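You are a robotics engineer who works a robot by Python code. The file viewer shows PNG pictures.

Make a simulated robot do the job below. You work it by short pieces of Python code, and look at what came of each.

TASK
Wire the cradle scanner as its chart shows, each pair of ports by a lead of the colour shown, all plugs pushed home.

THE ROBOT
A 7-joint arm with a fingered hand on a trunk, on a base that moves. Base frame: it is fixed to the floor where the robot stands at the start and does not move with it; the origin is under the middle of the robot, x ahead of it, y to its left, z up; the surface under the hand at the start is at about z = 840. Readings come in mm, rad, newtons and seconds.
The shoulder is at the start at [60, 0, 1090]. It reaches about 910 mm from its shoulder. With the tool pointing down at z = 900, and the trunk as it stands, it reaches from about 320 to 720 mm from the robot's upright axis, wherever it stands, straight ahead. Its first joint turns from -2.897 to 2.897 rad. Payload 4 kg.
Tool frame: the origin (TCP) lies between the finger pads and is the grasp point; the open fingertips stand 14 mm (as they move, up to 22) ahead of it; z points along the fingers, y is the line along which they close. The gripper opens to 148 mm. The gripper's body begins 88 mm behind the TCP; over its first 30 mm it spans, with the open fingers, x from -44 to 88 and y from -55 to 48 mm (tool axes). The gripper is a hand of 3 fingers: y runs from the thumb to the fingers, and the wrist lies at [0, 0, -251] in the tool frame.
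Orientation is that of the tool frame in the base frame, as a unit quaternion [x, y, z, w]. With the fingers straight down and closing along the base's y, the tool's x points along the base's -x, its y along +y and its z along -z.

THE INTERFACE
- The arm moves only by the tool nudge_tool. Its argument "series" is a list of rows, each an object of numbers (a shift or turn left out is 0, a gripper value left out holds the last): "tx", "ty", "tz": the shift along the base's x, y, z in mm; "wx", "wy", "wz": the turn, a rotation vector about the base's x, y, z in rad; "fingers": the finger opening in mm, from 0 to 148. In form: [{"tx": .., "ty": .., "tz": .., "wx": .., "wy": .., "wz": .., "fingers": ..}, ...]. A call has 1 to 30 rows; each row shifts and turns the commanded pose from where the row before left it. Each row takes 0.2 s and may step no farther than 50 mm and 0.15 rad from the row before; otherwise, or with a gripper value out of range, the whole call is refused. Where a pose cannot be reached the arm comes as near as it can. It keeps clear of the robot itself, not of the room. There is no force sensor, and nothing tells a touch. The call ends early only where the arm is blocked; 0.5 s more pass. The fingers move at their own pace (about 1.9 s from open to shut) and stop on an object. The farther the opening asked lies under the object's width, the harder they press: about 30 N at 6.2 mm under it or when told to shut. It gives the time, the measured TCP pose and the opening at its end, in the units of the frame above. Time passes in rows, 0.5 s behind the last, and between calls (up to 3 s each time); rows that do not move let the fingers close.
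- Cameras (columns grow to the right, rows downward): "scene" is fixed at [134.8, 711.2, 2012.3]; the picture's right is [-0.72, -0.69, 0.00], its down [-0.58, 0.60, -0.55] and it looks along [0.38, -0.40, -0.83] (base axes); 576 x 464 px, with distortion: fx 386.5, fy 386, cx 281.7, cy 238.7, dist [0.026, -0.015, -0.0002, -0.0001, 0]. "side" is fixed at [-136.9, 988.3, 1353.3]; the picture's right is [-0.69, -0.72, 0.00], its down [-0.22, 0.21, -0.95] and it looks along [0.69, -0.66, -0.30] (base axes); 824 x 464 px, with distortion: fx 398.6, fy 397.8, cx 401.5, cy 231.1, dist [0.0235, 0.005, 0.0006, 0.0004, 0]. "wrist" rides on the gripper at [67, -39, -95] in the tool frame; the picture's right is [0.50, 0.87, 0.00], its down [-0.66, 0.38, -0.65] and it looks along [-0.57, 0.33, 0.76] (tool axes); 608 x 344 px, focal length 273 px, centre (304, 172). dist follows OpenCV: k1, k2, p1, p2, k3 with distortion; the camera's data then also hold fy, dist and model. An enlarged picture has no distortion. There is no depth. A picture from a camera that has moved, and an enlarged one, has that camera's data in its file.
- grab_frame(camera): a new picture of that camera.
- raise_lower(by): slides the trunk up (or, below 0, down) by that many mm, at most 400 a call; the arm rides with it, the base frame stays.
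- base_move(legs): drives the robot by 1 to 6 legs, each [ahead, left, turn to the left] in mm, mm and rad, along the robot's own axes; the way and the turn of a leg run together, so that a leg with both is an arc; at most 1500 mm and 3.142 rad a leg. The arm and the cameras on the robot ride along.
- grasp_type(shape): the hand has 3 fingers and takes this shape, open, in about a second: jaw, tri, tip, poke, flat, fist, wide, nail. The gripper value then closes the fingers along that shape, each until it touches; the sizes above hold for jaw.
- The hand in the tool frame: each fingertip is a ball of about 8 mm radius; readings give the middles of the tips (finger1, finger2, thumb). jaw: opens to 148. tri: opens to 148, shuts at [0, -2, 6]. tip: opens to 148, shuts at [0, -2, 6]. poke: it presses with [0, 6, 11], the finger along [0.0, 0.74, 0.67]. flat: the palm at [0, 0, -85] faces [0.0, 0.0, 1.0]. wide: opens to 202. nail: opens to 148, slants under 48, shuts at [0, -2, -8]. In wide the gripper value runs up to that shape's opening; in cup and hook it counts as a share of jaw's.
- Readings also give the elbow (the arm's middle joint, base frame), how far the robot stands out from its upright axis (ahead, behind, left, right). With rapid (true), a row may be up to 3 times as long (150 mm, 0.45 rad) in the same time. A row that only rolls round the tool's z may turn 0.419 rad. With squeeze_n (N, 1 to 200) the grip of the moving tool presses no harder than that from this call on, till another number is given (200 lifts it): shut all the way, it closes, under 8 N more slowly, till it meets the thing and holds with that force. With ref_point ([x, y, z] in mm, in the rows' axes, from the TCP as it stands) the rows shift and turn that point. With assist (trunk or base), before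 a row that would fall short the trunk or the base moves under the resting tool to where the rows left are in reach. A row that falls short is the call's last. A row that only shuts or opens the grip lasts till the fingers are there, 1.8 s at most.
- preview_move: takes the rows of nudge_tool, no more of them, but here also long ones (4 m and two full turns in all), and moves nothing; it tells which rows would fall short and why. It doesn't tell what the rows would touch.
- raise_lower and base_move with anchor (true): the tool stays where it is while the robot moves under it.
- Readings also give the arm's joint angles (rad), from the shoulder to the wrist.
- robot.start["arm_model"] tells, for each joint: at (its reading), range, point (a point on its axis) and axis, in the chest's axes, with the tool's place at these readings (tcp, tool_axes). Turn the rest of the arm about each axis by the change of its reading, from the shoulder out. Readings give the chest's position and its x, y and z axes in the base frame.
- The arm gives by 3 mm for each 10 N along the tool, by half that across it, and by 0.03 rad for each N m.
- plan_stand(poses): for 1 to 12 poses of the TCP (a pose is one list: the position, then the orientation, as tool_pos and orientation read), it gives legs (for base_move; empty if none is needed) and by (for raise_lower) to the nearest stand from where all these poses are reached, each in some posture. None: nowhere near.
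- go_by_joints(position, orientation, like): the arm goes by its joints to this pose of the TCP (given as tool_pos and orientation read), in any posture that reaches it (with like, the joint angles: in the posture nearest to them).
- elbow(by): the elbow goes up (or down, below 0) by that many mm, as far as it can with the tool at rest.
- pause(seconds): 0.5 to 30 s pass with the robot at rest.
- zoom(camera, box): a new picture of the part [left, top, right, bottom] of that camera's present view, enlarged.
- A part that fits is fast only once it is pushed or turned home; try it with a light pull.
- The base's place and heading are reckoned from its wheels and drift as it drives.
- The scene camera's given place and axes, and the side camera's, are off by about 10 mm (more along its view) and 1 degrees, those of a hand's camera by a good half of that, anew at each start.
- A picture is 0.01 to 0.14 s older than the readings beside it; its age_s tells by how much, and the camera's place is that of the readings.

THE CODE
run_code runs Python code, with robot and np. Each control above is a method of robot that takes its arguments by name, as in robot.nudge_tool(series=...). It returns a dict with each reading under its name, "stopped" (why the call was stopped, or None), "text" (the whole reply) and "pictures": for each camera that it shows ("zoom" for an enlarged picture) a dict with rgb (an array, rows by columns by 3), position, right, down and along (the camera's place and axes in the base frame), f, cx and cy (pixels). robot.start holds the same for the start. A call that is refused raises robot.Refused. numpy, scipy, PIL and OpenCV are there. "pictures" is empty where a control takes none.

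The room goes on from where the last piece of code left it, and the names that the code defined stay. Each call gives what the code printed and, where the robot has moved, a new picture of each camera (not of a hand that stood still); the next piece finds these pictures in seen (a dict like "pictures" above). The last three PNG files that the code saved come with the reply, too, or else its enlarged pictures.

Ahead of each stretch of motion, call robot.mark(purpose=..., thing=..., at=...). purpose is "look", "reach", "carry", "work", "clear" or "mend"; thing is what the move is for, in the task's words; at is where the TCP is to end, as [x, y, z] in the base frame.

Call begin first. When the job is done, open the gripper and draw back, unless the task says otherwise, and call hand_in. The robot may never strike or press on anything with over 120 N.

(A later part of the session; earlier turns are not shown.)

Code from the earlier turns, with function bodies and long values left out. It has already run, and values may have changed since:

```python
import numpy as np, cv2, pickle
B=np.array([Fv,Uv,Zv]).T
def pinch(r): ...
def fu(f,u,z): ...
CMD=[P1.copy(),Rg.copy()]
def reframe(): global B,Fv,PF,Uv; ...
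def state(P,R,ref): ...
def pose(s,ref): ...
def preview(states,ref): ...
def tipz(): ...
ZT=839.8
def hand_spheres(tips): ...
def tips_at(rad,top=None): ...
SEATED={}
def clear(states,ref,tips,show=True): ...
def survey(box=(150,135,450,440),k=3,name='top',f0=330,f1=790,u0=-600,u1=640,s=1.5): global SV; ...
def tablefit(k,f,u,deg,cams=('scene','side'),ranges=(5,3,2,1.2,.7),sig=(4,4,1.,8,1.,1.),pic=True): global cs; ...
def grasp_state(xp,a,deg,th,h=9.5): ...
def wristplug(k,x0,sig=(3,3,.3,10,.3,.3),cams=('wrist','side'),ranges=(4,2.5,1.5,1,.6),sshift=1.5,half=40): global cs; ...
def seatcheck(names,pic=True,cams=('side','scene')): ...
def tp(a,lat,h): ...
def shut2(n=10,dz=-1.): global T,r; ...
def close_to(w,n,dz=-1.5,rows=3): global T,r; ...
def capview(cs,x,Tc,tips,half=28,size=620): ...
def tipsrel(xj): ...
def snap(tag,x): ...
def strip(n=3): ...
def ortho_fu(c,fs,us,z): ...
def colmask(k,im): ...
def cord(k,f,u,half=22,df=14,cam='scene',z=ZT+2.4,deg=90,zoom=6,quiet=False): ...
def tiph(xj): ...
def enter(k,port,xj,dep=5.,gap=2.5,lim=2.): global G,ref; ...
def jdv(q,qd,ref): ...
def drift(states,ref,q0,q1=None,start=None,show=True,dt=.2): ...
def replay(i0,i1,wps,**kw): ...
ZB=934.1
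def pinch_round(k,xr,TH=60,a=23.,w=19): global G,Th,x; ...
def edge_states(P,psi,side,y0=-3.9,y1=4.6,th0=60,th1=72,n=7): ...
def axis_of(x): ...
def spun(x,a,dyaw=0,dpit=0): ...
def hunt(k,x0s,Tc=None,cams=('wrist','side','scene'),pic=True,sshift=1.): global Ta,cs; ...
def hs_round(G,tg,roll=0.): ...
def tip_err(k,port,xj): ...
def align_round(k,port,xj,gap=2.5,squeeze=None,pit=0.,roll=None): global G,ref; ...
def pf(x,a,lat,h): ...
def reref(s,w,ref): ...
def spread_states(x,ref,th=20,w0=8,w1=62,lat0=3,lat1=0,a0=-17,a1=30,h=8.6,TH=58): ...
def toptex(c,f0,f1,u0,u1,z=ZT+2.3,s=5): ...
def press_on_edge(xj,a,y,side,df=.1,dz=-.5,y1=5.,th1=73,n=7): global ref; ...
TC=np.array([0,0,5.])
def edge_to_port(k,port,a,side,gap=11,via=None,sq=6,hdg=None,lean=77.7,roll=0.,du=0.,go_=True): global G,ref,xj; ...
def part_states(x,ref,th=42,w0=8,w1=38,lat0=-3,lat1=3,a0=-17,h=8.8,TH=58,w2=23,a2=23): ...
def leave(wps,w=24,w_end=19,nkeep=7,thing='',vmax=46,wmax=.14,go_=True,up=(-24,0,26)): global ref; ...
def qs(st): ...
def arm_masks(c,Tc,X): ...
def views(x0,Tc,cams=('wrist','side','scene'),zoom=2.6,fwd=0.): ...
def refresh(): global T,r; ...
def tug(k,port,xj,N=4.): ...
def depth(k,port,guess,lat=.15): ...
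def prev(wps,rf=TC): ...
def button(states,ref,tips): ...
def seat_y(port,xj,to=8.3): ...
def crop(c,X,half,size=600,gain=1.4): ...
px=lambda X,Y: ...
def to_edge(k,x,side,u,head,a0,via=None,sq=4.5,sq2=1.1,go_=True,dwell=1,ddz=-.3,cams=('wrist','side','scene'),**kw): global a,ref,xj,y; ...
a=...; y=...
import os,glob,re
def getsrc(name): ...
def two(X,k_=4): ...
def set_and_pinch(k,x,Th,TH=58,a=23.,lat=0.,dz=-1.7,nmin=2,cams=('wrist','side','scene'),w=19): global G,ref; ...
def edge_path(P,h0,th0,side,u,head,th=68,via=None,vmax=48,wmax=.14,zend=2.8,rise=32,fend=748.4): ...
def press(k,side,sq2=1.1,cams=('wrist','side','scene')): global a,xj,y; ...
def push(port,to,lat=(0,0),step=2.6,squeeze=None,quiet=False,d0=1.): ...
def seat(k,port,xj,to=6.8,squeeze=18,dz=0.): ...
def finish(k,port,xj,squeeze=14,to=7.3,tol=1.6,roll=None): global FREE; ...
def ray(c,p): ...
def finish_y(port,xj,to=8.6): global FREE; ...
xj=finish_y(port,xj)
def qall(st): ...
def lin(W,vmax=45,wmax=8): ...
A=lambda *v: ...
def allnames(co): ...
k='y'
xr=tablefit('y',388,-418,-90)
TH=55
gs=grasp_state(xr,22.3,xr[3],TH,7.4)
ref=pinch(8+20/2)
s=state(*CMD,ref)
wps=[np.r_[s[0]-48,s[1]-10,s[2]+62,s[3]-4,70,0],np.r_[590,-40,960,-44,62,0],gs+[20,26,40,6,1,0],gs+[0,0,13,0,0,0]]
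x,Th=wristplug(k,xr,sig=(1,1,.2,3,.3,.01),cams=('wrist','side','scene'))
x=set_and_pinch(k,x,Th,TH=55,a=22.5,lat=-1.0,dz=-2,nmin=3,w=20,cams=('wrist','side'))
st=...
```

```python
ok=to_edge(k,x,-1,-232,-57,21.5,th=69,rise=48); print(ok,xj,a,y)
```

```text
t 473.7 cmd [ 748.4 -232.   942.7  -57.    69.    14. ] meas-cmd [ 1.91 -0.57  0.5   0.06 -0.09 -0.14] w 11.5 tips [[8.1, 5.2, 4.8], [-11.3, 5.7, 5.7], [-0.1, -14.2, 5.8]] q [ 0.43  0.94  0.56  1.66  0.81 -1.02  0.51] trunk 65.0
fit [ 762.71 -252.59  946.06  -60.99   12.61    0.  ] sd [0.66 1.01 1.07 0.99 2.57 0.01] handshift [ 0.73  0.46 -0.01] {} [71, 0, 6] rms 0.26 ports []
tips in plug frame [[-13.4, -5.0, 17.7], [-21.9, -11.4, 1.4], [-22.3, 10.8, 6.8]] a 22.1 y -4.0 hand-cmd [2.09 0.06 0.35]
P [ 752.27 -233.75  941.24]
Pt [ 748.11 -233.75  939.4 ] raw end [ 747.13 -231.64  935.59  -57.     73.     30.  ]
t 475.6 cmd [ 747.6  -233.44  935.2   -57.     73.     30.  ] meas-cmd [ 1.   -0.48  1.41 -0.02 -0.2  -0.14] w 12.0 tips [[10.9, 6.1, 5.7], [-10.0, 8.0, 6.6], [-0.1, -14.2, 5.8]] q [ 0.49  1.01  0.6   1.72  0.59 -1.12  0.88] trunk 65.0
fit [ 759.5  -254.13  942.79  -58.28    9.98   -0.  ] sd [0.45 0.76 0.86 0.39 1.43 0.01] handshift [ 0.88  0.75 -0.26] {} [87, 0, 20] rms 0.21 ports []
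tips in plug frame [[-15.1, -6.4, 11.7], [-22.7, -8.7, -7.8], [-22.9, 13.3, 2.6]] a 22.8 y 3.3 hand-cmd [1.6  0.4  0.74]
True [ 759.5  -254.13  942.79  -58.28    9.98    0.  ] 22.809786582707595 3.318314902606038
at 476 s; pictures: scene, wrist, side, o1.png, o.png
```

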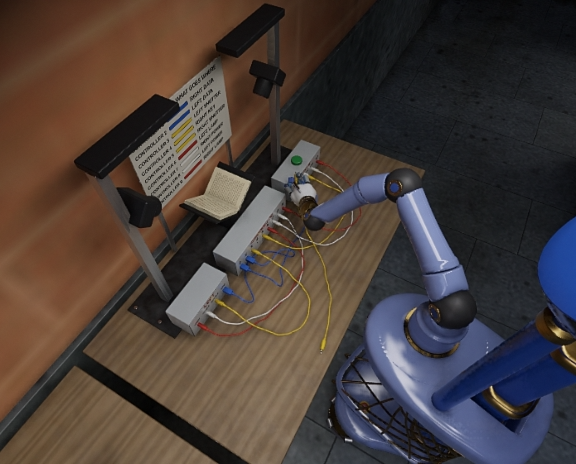

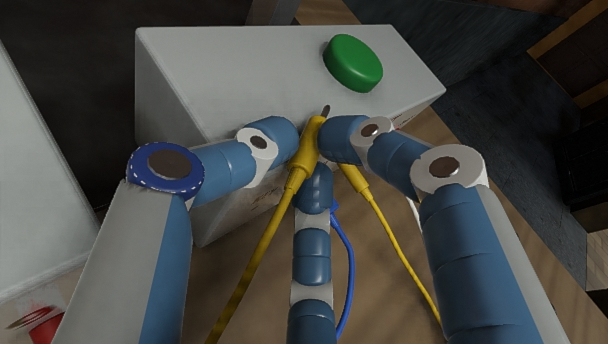

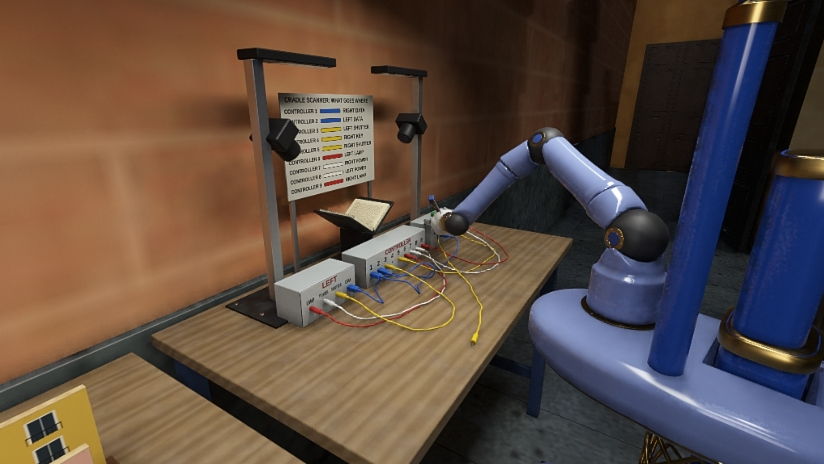

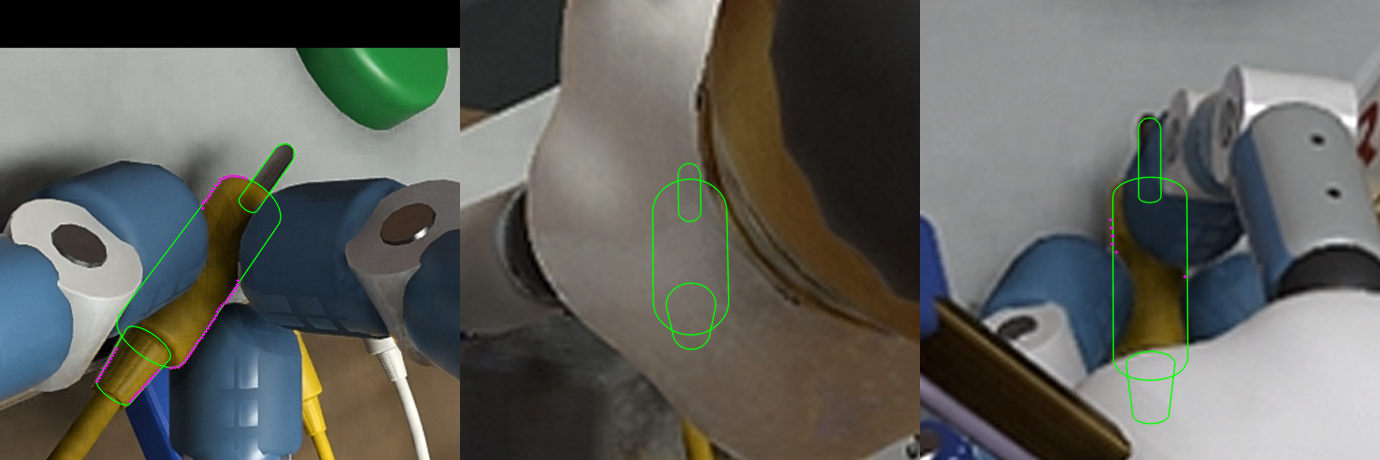

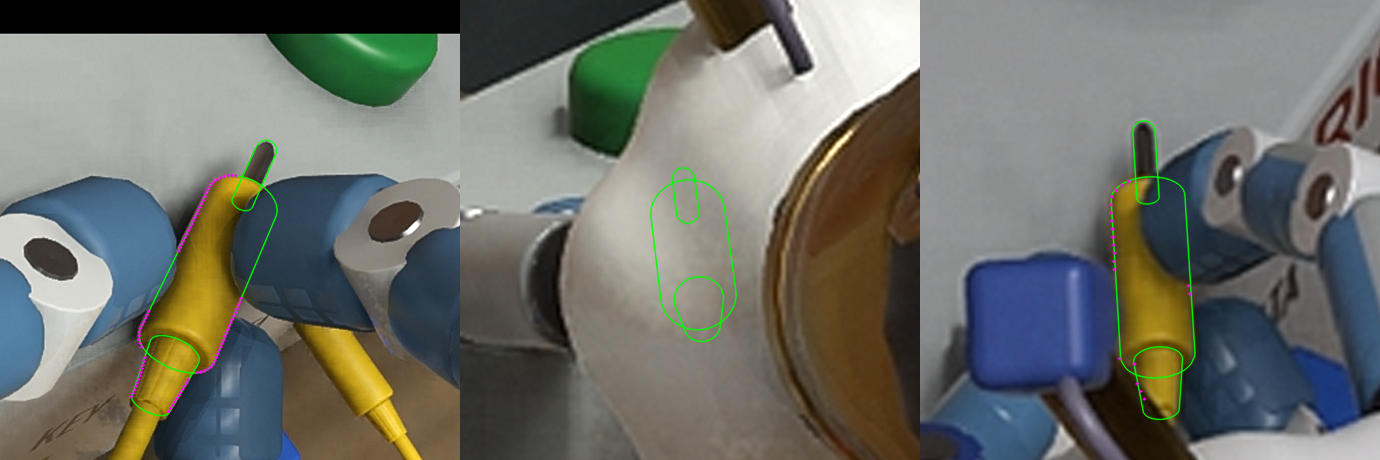

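```python
port='RKEY'
via=[np.r_[708,-230,ZB+15,-37,77,4],np.r_[695,-230,ZB-18,-8,75,-10]]
st=edge_to_port('y',port,22.3,-1,hdg=0,sq=8,lean=73,roll=-15,via=via,go_=False)
print(np.array(st)); qs(st); clear(st[6:]+[np.r_[729,-232.4,879.1,0,72,-15]],ref,tips_at(9.5)); button(st,ref,tips_at(10))
S_=hand_spheres(tips_at(9.5)); p_,R_=pose(np.r_[727,-232.4,879.1,0,71,-15],TC)
for s_ in S_: 
    X_=B.T@(R_@s_[0]+p_)
    if X_[2]<900: print(s_[2],X_.round(0),s_[1])
```

```text
[[ 745.99 -236.8   941.16  -57.     73.     30.  ]
 [ 745.69 -236.8   941.61  -57.     73.     30.  ]
 [ 745.19 -236.8   943.83  -57.     74.     30.  ]
 [ 744.89 -236.39  945.32  -57.     74.54   28.31]
 [ 743.34 -235.37  948.82  -57.     75.84   24.19]
 [ 738.97 -233.8   951.83  -57.     77.     17.98]
 [ 730.17 -232.2   951.5   -53.54   77.     12.92]
 [ 721.22 -231.08  950.88  -48.12   77.      9.64]
 [ 713.5  -230.31  950.1   -42.43   77.      6.82]
 [ 707.86 -230.    949.06  -36.81   77.      3.89]
 [ 704.05 -230.    946.5   -31.21   76.89    0.92]
 [ 700.74 -230.    941.91  -25.47   76.61   -1.77]
 [ 697.98 -230.    935.54  -19.67   76.2    -4.37]
 [ 695.92 -230.    927.27  -13.87   75.68   -7.01]
 [ 695.   -230.    916.48   -8.17   75.02   -9.9 ]
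 [ 697.25 -230.85  899.73   -3.56   74.1   -12.65]
 [ 700.53 -231.98  884.48   -0.86   73.29  -14.41]
 [ 701.78 -232.36  879.08    0.     73.    -15.  ]]
[[-57.    73.     0.49   1.01   0.59   1.73   0.58  -1.13   0.89   0.  ]
 [-57.    74.     0.48   1.02   0.59   1.73   0.58  -1.15   0.89   0.  ]
 [-57.    75.84   0.44   1.01   0.56   1.72   0.63  -1.19   0.8    0.  ]
 [-53.54  77.     0.42   0.96   0.51   1.78   0.63  -1.18   0.66   0.  ]
 [-42.43  77.     0.5    0.89   0.46   1.93   0.38  -1.1    0.69   0.  ]
 [-31.21  76.89   0.58   0.86   0.42   1.99   0.08  -1.02   0.72   0.  ]
 [-19.67  76.2    0.67   0.87   0.38   1.99  -0.25  -0.95   0.76   0.  ]
 [ -8.17  75.02   0.74   0.93   0.35   1.92  -0.59  -0.89   0.81   0.  ]
 [ -0.86  73.29   0.75   1.01   0.32   1.82  -0.79  -0.86   0.82   0.  ]
 [  0.    73.     0.74   1.03   0.31   1.8   -0.81  -0.86   0.82   0.  ]]
clearance {'box1': (9.9, 'fing2', 0), 'box2': (8.2, 'tip0', 12), 'table': (8.0, 'fing2', 11), 'RDATA': (3.5, 'dist1', 12)}
button (55.9, 'tip0', 0)
tip0 [ 731. -230.  887.] 8.0
dist0 [ 729. -227.  898.] 8.3
tip1 [ 726. -242.  877.] 8.0
dist1 [ 720. -250.  876.] 8.3
dist1 [ 713. -258.  876.] 8.3
fing1 [ 701. -264.  878.] 10.0
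fing1 [ 689. -269.  880.] 10.0
fing1 [ 676. -275.  882.] 10.0
fing1 [ 663. -270.  888.] 10.0
fing1 [ 649. -265.  893.] 10.0
fing1 [ 635. -259.  899.] 10.0
tip2 [ 726. -226.  872.] 8.0
dist2 [ 717. -220.  870.] 8.3
dist2 [ 708. -215.  869.] 8.3
fing2 [ 698. -208.  866.] 10.0
fing2 [ 687. -200.  863.] 10.0
fing2 [ 676. -193.  859.] 10.0
fing2 [ 663. -195.  867.] 10.0
fing2 [ 649. -197.  875.] 10.0
fing2 [ 635. -199.  883.] 10.0
palm [ 624. -199.  888.] 15.0
at 476 s; pictures: none, as the robot has not moved
```

```python
xj=edge_to_port('y',port,22.3,-1,hdg=0,sq=8,lean=73,roll=-16,via=via)
print(xj, tip_err('y',port,xj))
```

```text
t 479.7 cmd [ 701.78 -232.36  879.08   -0.     73.    -16.  ] meas-cmd [ 2.69 -2.38  1.01  0.07 -0.04  0.11] w 14.0 tips [[8.7, 4.6, 4.0], [-8.9, 7.0, 4.2], [0.2, -12.7, 5.4]] q [ 0.75  1.03  0.33  1.79 -0.8  -0.85  0.8 ] trunk 65.0
fit [ 724.   -233.15  877.57    1.76    1.7    -0.  ] sd [0.28 0.36 0.25 0.6  0.33 0.01] handshift [ 0.73  0.66 -0.33] {} [85, 38, 47] rms 0.34 ports []
tips in plug frame [[-17.8, 3.8, 11.4], [-22.4, -10.2, 1.6], [-21.5, 9.9, -6.5]] a 22.0 y 2.3 hand-cmd [ 2.07 -0.53  0.18]
anchor [ 1.06  0.32 -0.02] sd [0.43 0.27 0.11] corr 0.94 1773
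fit [ 723.81 -232.86  877.56    2.18    1.89   -0.  ] sd [0.31 0.32 0.23 0.58 0.33 0.01] handshift [ 0.3  -0.17  0.42] {} [87, 35, 44] rms 0.36 ports []
front-port [-25.26  -0.49  -1.52] tip-port [-11.28   0.04  -1.06] hand-cmd [1.36 0.15 0.4 ]
tips in plug frame [[-18.2, 4.4, 11.7], [-23.0, -9.6, 1.9], [-21.9, 10.5, -6.2]]
[ 723.81 -232.86  877.56    2.18    1.89   -0.  ] [-11.28   0.04  -1.06]
at 480 s; pictures: scene, wrist, side, o.png
```

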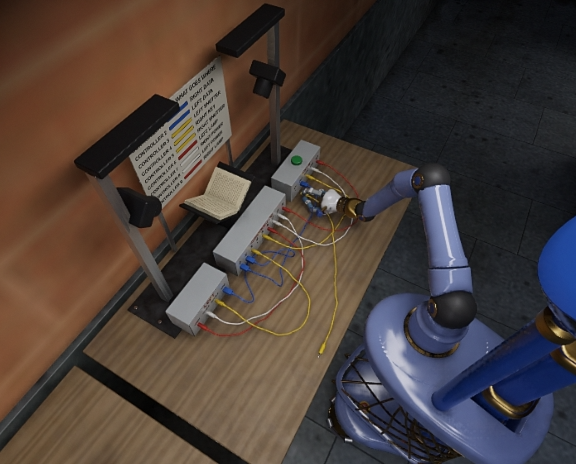

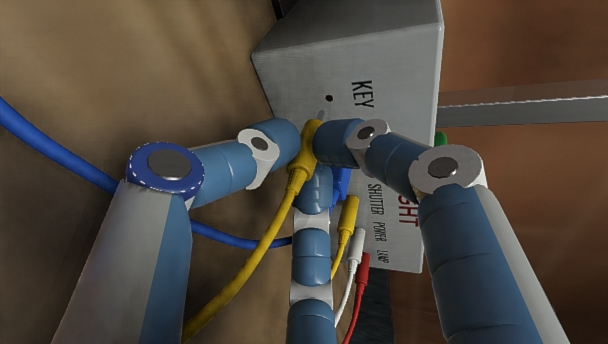

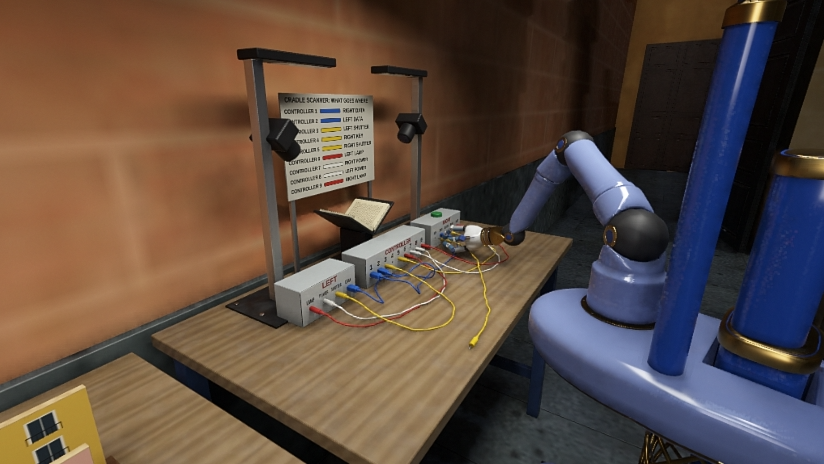

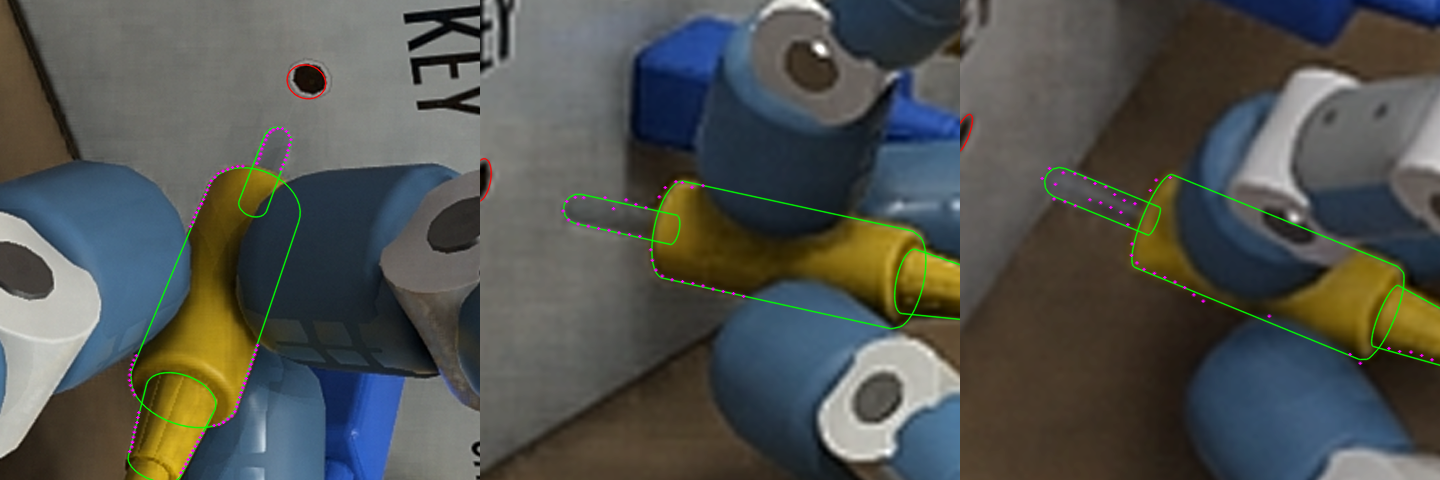

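```python
xj=finish_y(port,xj); print(xj-np.r_[PF[port],0,0,0])
```

```text
t 480.8 cmd [ 732.28 -232.36  879.08   -1.63   71.03  -16.  ] meas-cmd [ 2.49 -1.58  1.15 -0.32  0.08 -0.29] w 13.1 tips [[8.7, 4.6, 4.0], [-9.4, 6.6, 4.5], [0.2, -12.7, 5.4]] q [ 0.7   1.01  0.32  1.8  -0.7  -0.8   0.76] trunk 65.0
anchor [ 3.18 -0.08  0.26] sd [0.45 0.33 0.12] corr 0.94 1313
fit [ 732.78 -232.86  878.61   -2.42   -1.67    0.  ] sd [0.28 0.3  0.23 0.54 0.32 0.01] handshift [-0.28 -0.14 -0.26] {} [77, 31, 41] rms 0.28 ports []
front-port [-16.3   -0.49  -0.47] tip-port [-2.32 -1.08 -0.87] hand-cmd [ 2.9  -0.21 -0.  ]
tips in plug frame [[-17.7, 3.8, 11.3], [-21.6, -10.5, 0.8], [-21.1, 9.7, -6.7]]
[ 732.78 -232.86  878.61   -2.42   -1.67    0.  ] [-2.32 -1.08 -0.87] 2.901711708002013
t 482.3 cmd [ 740.58 -231.77  879.49   -1.63   71.03  -16.  ] meas-cmd [ 1.34 -2.74  1.8  -0.27 -0.1  -0.19] w 13.1 tips [[8.4, 5.8, 3.7], [-9.4, 6.6, 4.5], [-0.8, -12.0, 5.7]] q [ 0.7   1.01  0.33  1.78 -0.69 -0.79  0.77] trunk 65.0
anchor [ 0.77 -0.69  1.13] sd [0.11 0.1  0.06] corr 0.93 1030
fit [ 739.24 -232.38  879.81   -2.05   -3.85   -0.  ] sd [0.34 0.29 0.23 0.8  0.5  0.01] handshift [-0.24 -0.24 -0.02] {} [65, 23, 29] rms 0.31 ports []
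front-port [-9.84 -0.02  0.73] tip-port [ 4.12 -0.52 -0.21] hand-cmd [ 1.89 -0.93  1.11]
tips in plug frame [[-18.0, 2.8, 12.2], [-21.4, -10.5, 0.7], [-20.4, 8.5, -7.0]]
t 483.9 cmd [ 757.68 -231.77  879.49   -1.63   71.03  -16.  ] meas-cmd [-3.76 -2.05  2.34 -0.17 -0.23 -0.27] w 12.7 tips [[6.7, 4.3, 2.9], [-8.7, 6.0, 3.5], [-0.8, -12.0, 5.7]] q [ 0.68  1.02  0.33  1.74 -0.68 -0.76  0.77] trunk 65.0
anchor [-0.8  -0.43  1.43] sd [0.1  0.12 0.06] corr 0.91 1412
fit [ 749.03 -232.36  879.16   -0.71   -2.54   -0.  ] sd [0.32 0.14 0.13 0.89 0.61 0.01] handshift [-0.18 -0.2  -0.26] {} [58, 14, 21] rms 0.31 ports []
front-port [-0.04  0.    0.08] tip-port [13.94 -0.17 -0.55] hand-cmd [-4.72 -0.62  1.17]
tips in plug frame [[-18.4, 3.5, 11.4], [-21.8, -8.6, 2.3], [-19.7, 9.3, -5.8]]
t 484.7 cmd [ 747.96 -231.77  879.49   -1.63   71.03  -16.  ] meas-cmd [ 4.07 -0.95  1.48 -0.17 -0.14 -0.25] w 12.5 tips [[6.7, 4.3, 2.9], [-9.4, 7.0, 3.9], [-0.8, -12.0, 5.7]] q [ 0.68  1.02  0.33  1.75 -0.68 -0.77  0.77] trunk 65.0
anchor [ 0.34 -0.45  0.99] sd [0.1  0.12 0.06] corr 0.91 1323
fit [ 749.49 -232.38  879.17   -1.15   -2.3    -0.  ] sd [0.3  0.13 0.13 0.85 0.56 0.01] handshift [-0.07 -0.05 -0.24] {} [59, 17, 23] rms 0.30 ports []
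front-port [ 0.41 -0.01  0.09] tip-port [14.4  -0.29 -0.47] hand-cmd [ 4.36 -0.5   0.75]
tips in plug frame [[-19.5, 3.4, 11.0], [-22.4, -9.9, 2.0], [-20.9, 9.3, -6.2]]
pull N 4.8
[ 0.41 -0.01  0.09 -1.15 -2.3  -0.  ]
at 485 s; pictures: scene, wrist, side, o1.png, o2.png, o.png
```

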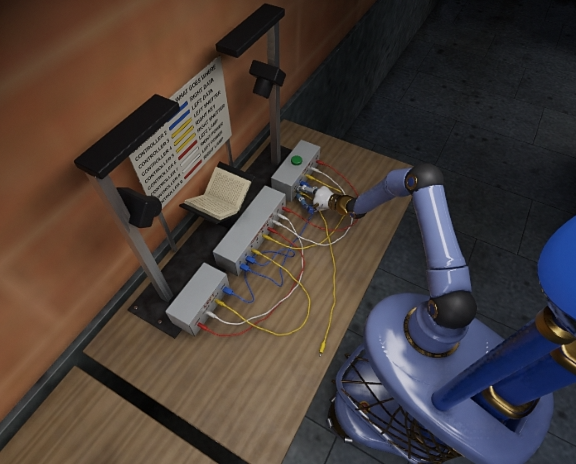

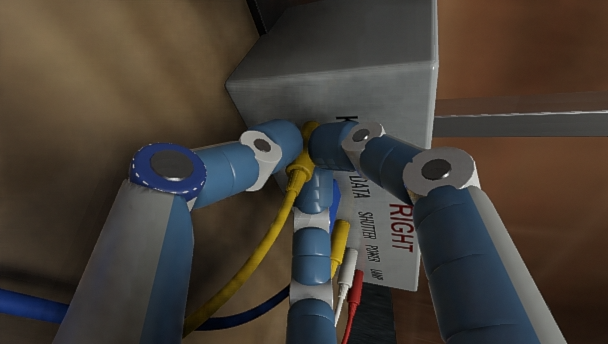

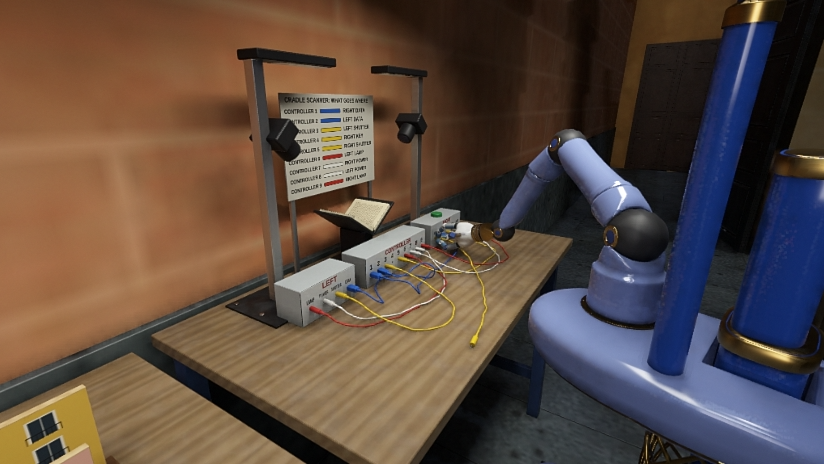

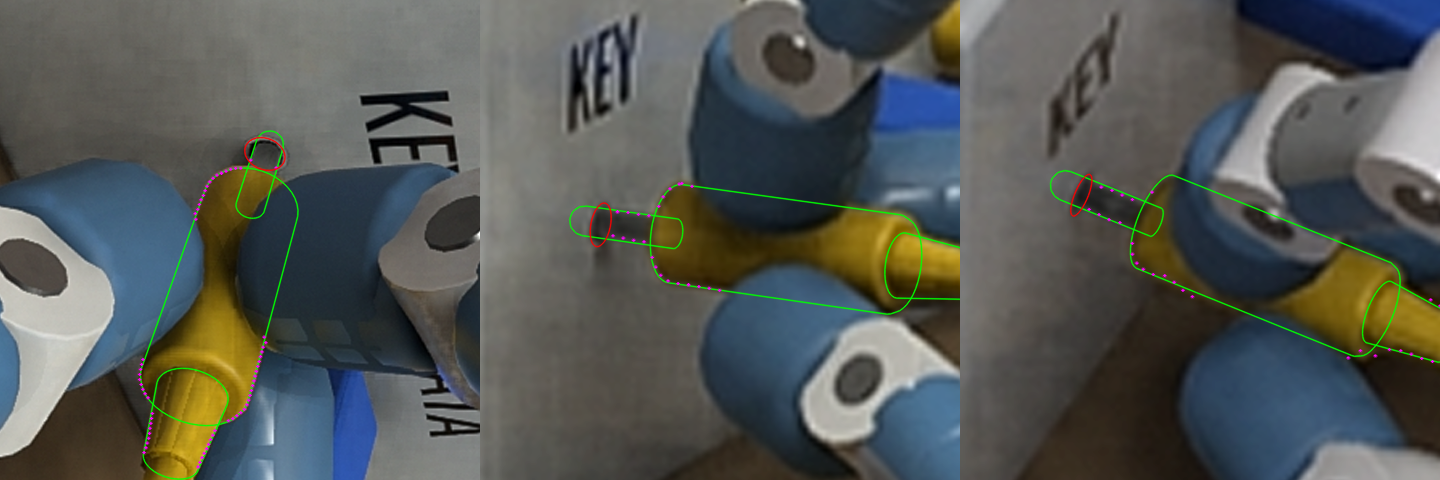

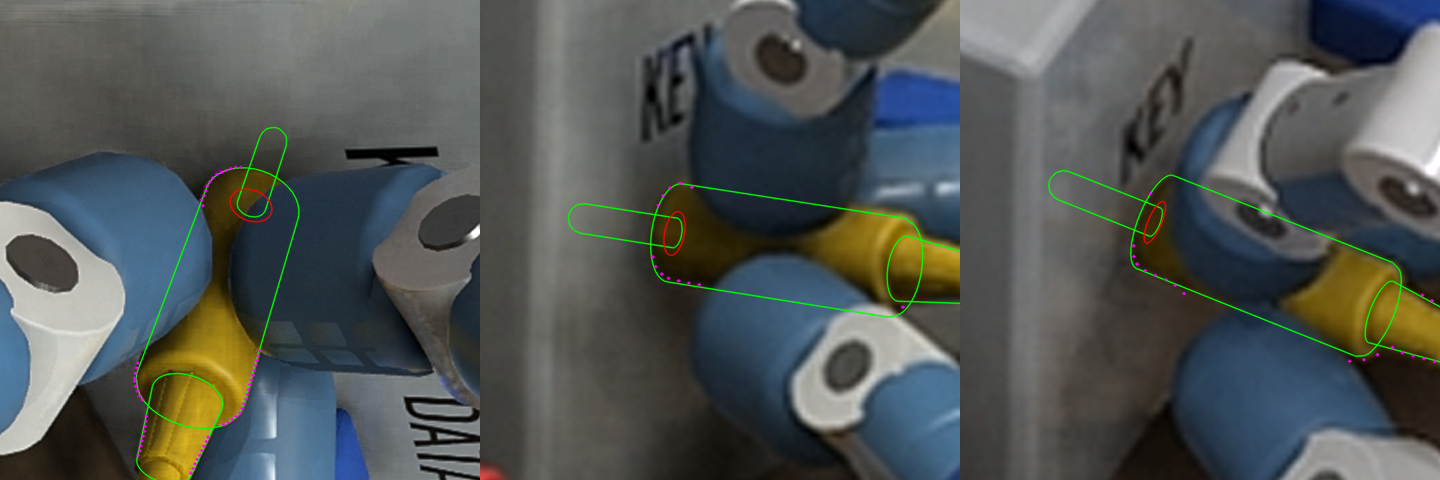

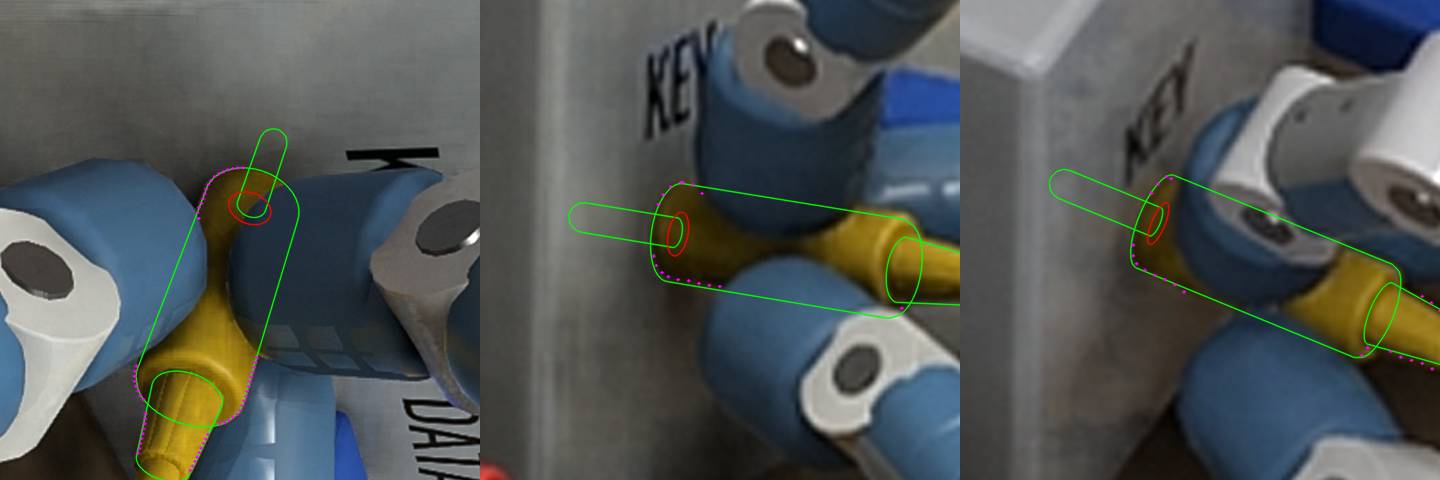

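```python
SEATED['RKEY']='y'
survey(); c1,c2=two(fu(660,-200,870),5.5)
```

```text
at 485 s; pictures: top.png, a.png, b.png
```

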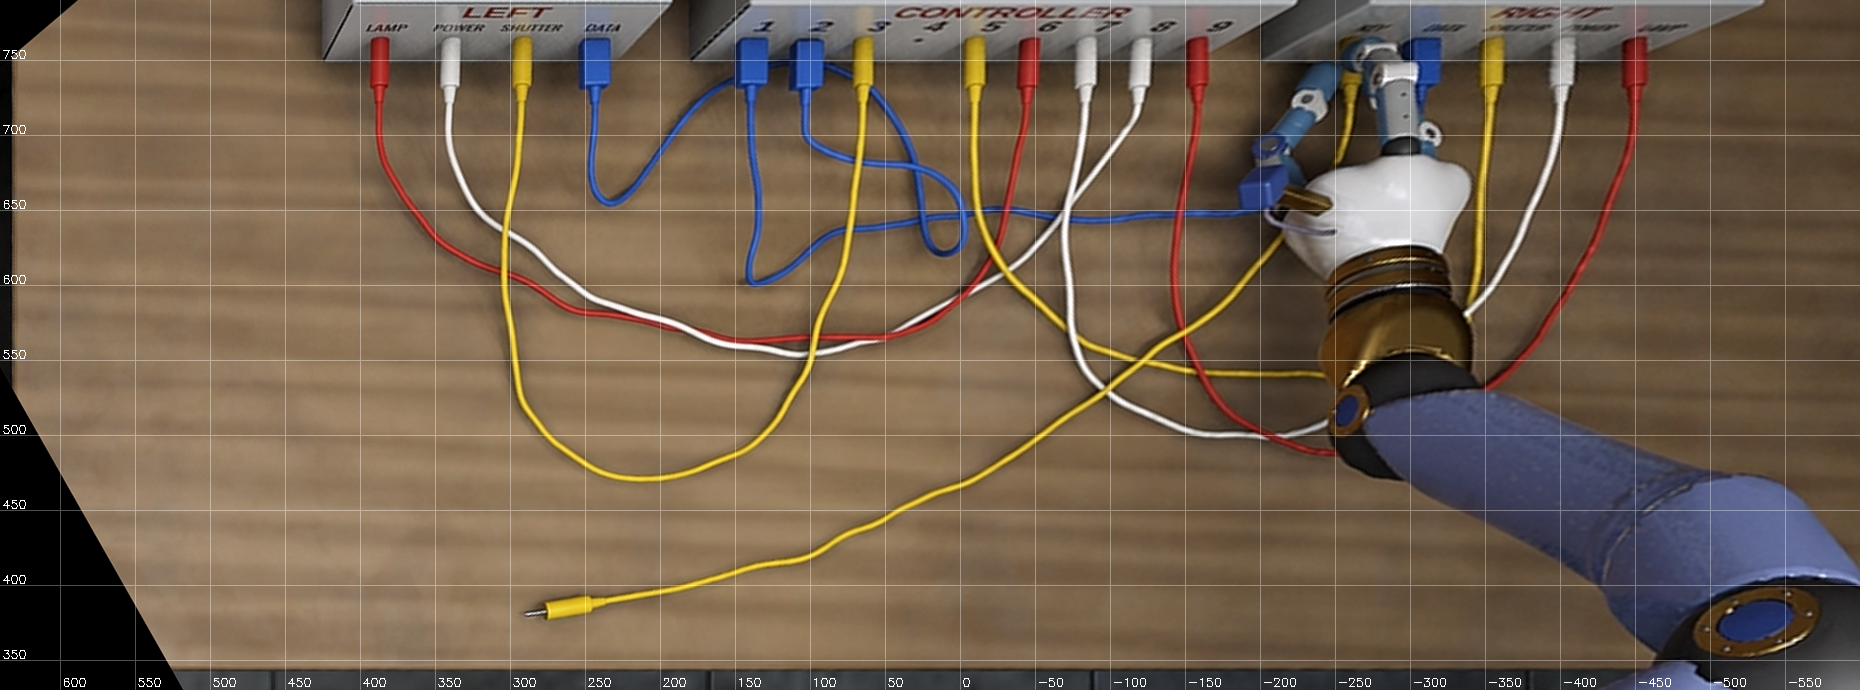

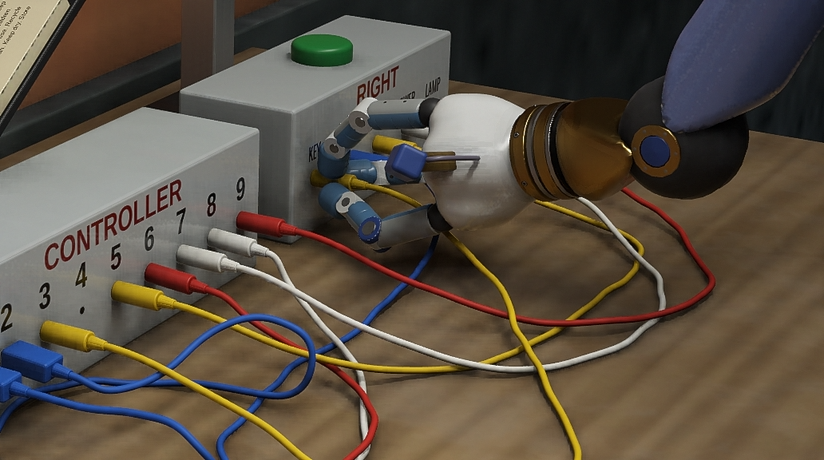

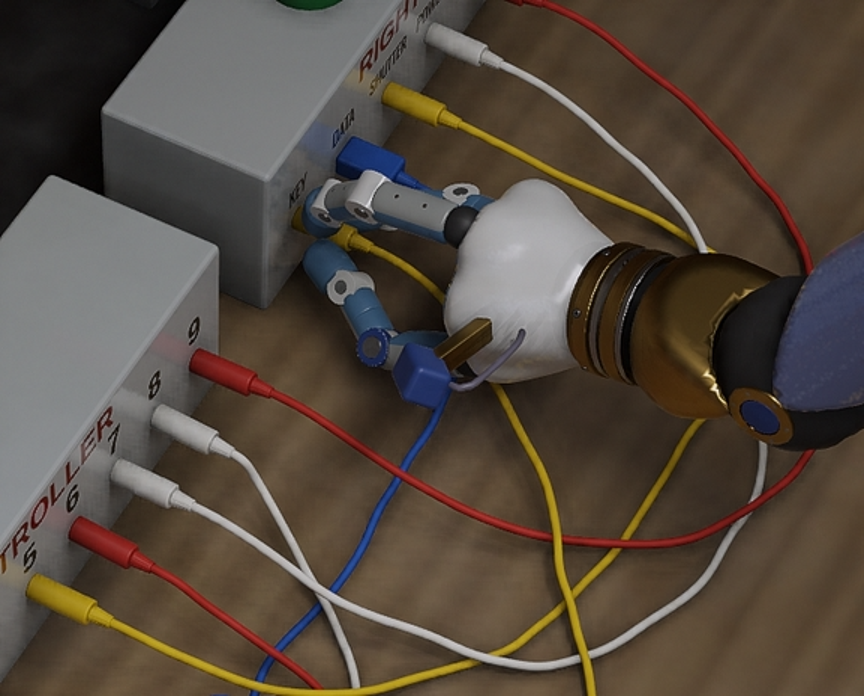

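```python
k='y'; xr=tablefit('y',383,276,99); xr[2]=ZT+5.8; xr[4:]=0; print(xr)
TH=55
gs=grasp_state(xr,22.3,xr[3],TH,7.4); print(gs)
ref=pinch(8+20/2); s=state(*CMD,ref); print(s)
wps=[np.r_[s[0]-48,s[1]+14,s[2]+56,s[3]+7,67,-10],np.r_[560,10,952,62,59,0],gs+[26,-24,42,-5,1,0],gs+[0,0,13,0,0,0]]
st=leave(wps,thing='yellow plug',w=17,w_end=21,go_=False,up=(-21,2,11),vmax=48,wmax=.145)
print(len(st)); print(np.array(st)); qall(st); clear(st[2:],ref,tips_at(17)); clear(st[:1],ref,tips_at(17)); preview(st,ref)
```

```text
fit [382.53 277.17 845.25  99.53  -0.01  -0.08] sd [0.11 0.24 0.24 0.26 0.56 1.  ] handshift [0. 0. 0.] {} [96, 83] rms 0.26 ports []
[382.53 277.17 845.6   99.53   0.     0.  ]
[386.22 255.18 847.2   99.53  55.     0.  ]
[ 723.47 -232.33  873.71   -1.63   71.03  -16.  ]
20
[[ 723.39 -232.39  873.48   -1.63   71.03  -16.  ]
 [ 723.39 -232.39  873.48   -1.63   71.03  -16.  ]
 [ 710.73 -231.55  878.72   -1.63   68.96  -16.  ]
 [ 690.84 -227.04  903.32    0.01   67.52  -14.24]
 [ 671.39 -215.32  931.42    6.74   66.8    -9.43]
 [ 652.95 -191.9   938.34   14.72   65.6    -6.88]
 [ 637.85 -163.14  942.9    22.82   64.39   -4.93]
 [ 623.8  -131.45  946.23   30.97   63.18   -3.33]
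 [ 609.69  -97.54  948.72   39.14   61.99   -2.02]
 [ 594.59  -61.5   950.52   47.33   60.84   -0.96]
 [ 577.17  -22.92  951.67   55.54   59.76   -0.23]
 [ 555.03   18.62  951.83   63.56   58.84    0.  ]
 [ 530.69   59.68  947.58   70.2    58.22    0.  ]
 [ 505.85   99.9   939.58   75.96   57.75    0.  ]
 [ 480.54  139.18  928.92   81.26   57.33    0.  ]
 [ 454.58  177.28  915.84   86.36   56.91    0.  ]
 [ 427.57  213.44  899.8    91.53   56.39    0.  ]
 [ 403.81  239.77  881.8    96.2    55.72    0.  ]
 [ 390.55  251.85  866.01   98.73   55.19    0.  ]
 [ 386.22  255.18  860.2    99.53   55.      0.  ]]
[[-1.63 71.03  0.69  1.02  0.33  1.76 -0.69 -0.78  0.77  0.  ]
 [-1.63 71.03  0.69  1.02  0.33  1.76 -0.69 -0.78  0.77  0.  ]
 [-1.63 68.96  0.7   0.97  0.33  1.81 -0.68 -0.76  0.77  0.  ]
 [ 0.01 67.52  0.76  0.88  0.35  1.89 -0.76 -0.71  0.86  0.  ]
 [ 6.74 66.8   0.9   0.82  0.46  1.9  -1.12 -0.64  1.15  0.  ]
 [14.72 65.6   0.97  0.8   0.5   1.9  -1.44 -0.65  1.38  0.  ]
 [22.82 64.39  0.98  0.78  0.49  1.9  -1.68 -0.72  1.55  0.  ]
 [30.97 63.18  0.95  0.75  0.47  1.89 -1.85 -0.8   1.67  0.  ]
 [39.14 61.99  0.92  0.73  0.46  1.89 -1.99 -0.87  1.74  0.  ]
 [47.33 60.84  0.88  0.71  0.45  1.9  -2.09 -0.94  1.78  0.  ]
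 [55.54 59.76  0.84  0.69  0.45  1.93 -2.18 -0.99  1.79  0.  ]
 [63.56 58.84  0.8   0.66  0.47  1.98 -2.24 -1.01  1.78  0.  ]
 [70.2  58.22  0.77  0.63  0.5   2.06 -2.27 -1.    1.74  0.  ]
 [75.96 57.75  0.73  0.61  0.53  2.14 -2.29 -0.97  1.69  0.  ]
 [81.26 57.33  0.69  0.61  0.56  2.22 -2.29 -0.92  1.64  0.  ]
 [86.36 56.91  0.64  0.63  0.6   2.29 -2.28 -0.85  1.59  0.  ]
 [91.53 56.39  0.58  0.67  0.63  2.35 -2.26 -0.76  1.54  0.  ]
 [96.2  55.72  0.52  0.73  0.65  2.39 -2.26 -0.68  1.49  0.  ]
 [98.73 55.19  0.49  0.78  0.65  2.4  -2.26 -0.62  1.45  0.  ]
 [99.53 55.    0.48  0.8   0.65  2.4  -2.26 -0.6   1.44  0.  ]]

clearance {'RDATA': (14.8, 'dist1', 0), 'RKEY': (3.4, 'tip1', 0), 'table': (12.9, 'dist1', 17)}
clearance {'box2': (9.0, 'tip0', 0), 'RDATA': (5.6, 'dist1', 0), 'RKEY': (0.5, 'tip1', 0), 'table': (10.9, 'fing2', 0)}
20 rows; every row is in reach
fingertips at the last pose, as now bent (base frame): [[315.0, 346.0, 877.0], [327.0, 344.0, 866.0], [308.0, 336.0, 864.0]]
at 485 s; pictures: scene, wrist, side, o.png
```

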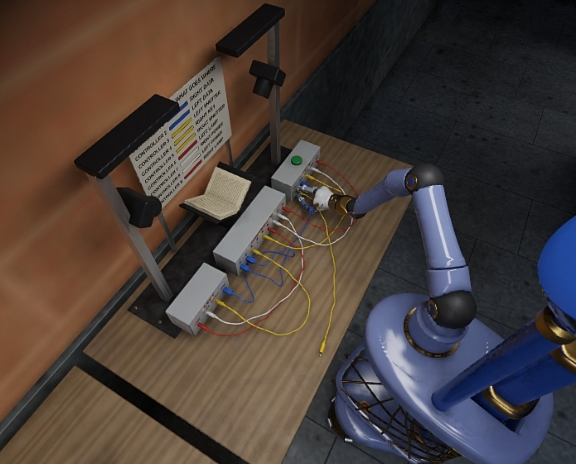

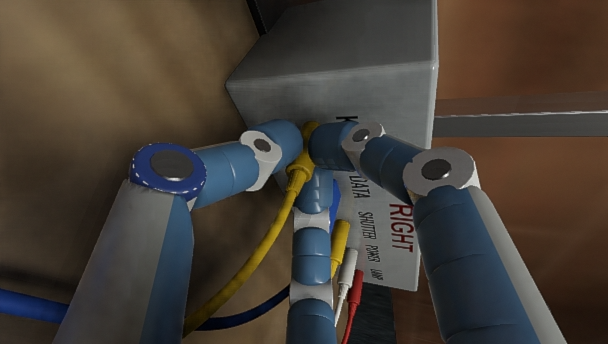

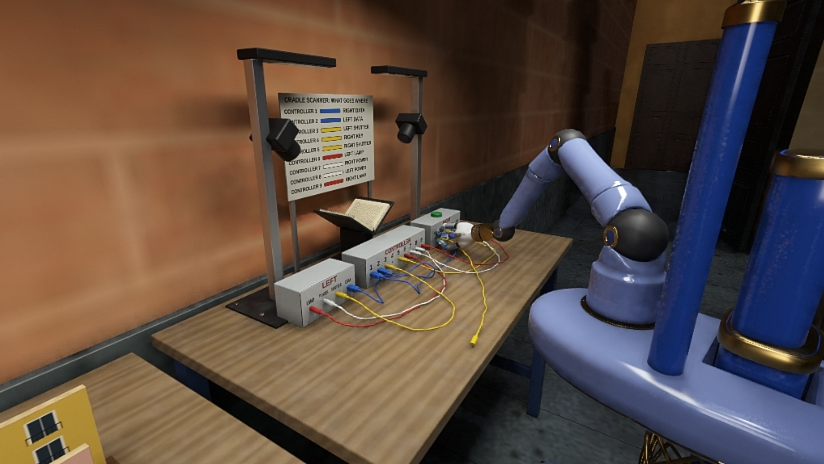

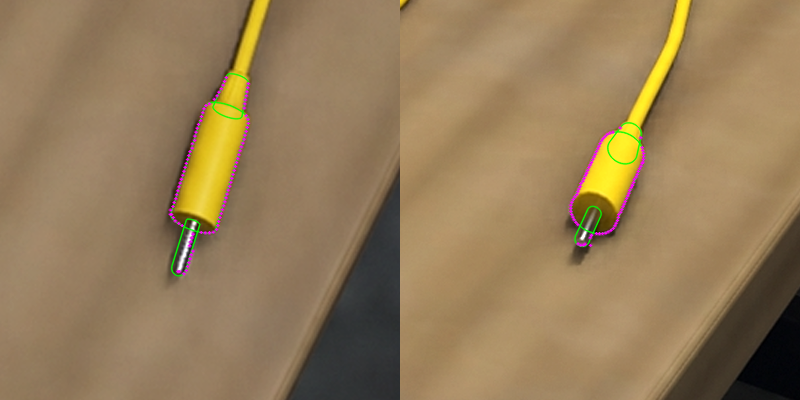

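```python
st=leave(wps,thing='yellow plug',w=20,w_end=20,up=(-21,2,11),vmax=48,wmax=.145)
x,Th=wristplug(k,xr,sig=(1,1,.2,3,.3,.01),cams=('wrist','side','scene')); print(x, B.T@(Th[0]-CMD[0])); os.replace('o.png','o1.png')
seatcheck(['RKEY','RDATA','RSHUT','RPOWER','RLAMP'])
```

```text
t 489.8 cmd [386.22 255.18 860.2   99.53  55.     0.  ] meas-cmd [ 1.7  -1.95  1.89  0.18 -0.09 -0.14] w 20.3 tips [[14.7, 9.1, 6.6], [-15.6, 8.3, 5.9], [0.0, -17.6, 6.6]] q [ 0.44  0.77  0.61  2.39 -2.24 -0.64  1.42] trunk 65.0
fit [382.39 277.3  845.53  99.56  -0.02   0.  ] sd [0.09 0.23 0.16 0.2  0.26 0.01] handshift [ 1.92 -0.58  0.94] {} [96, 83, 41] rms 0.31 ports []
hand-cmd [ 2.75 -1.55  1.89] tips in plug frame [[-8.9, -3.0, 37.7], [-24.7, -17.6, 16.3], [-23.9, 12.7, 16.3]]
[382.39 277.3  845.53  99.56  -0.02   0.  ] [ 2.75 -1.55  1.89]
RKEY front-port [ 0.09 -0.14 -0.  ] angles [-0.35 -0.16  0.  ] [65, 64]
RDATA front-port [ 0.11 -0.16 -0.06] angles [-0.75 -0.14  0.35] [63, 68]
RSHUT front-port [ 0.36 -0.14 -0.18] angles [0.19 1.29 0.  ] [62, 63]
RPOWER front-port [ 0.03  0.04 -0.15] angles [-1.2   0.78 -0.  ] [56, 60]
RLAMP front-port [ 0.05 -0.15  0.  ] angles [ 0.47 -0.03 -0.  ] [58, 59]
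at 490 s; pictures: scene, wrist, side, o1.png, seat.png
```

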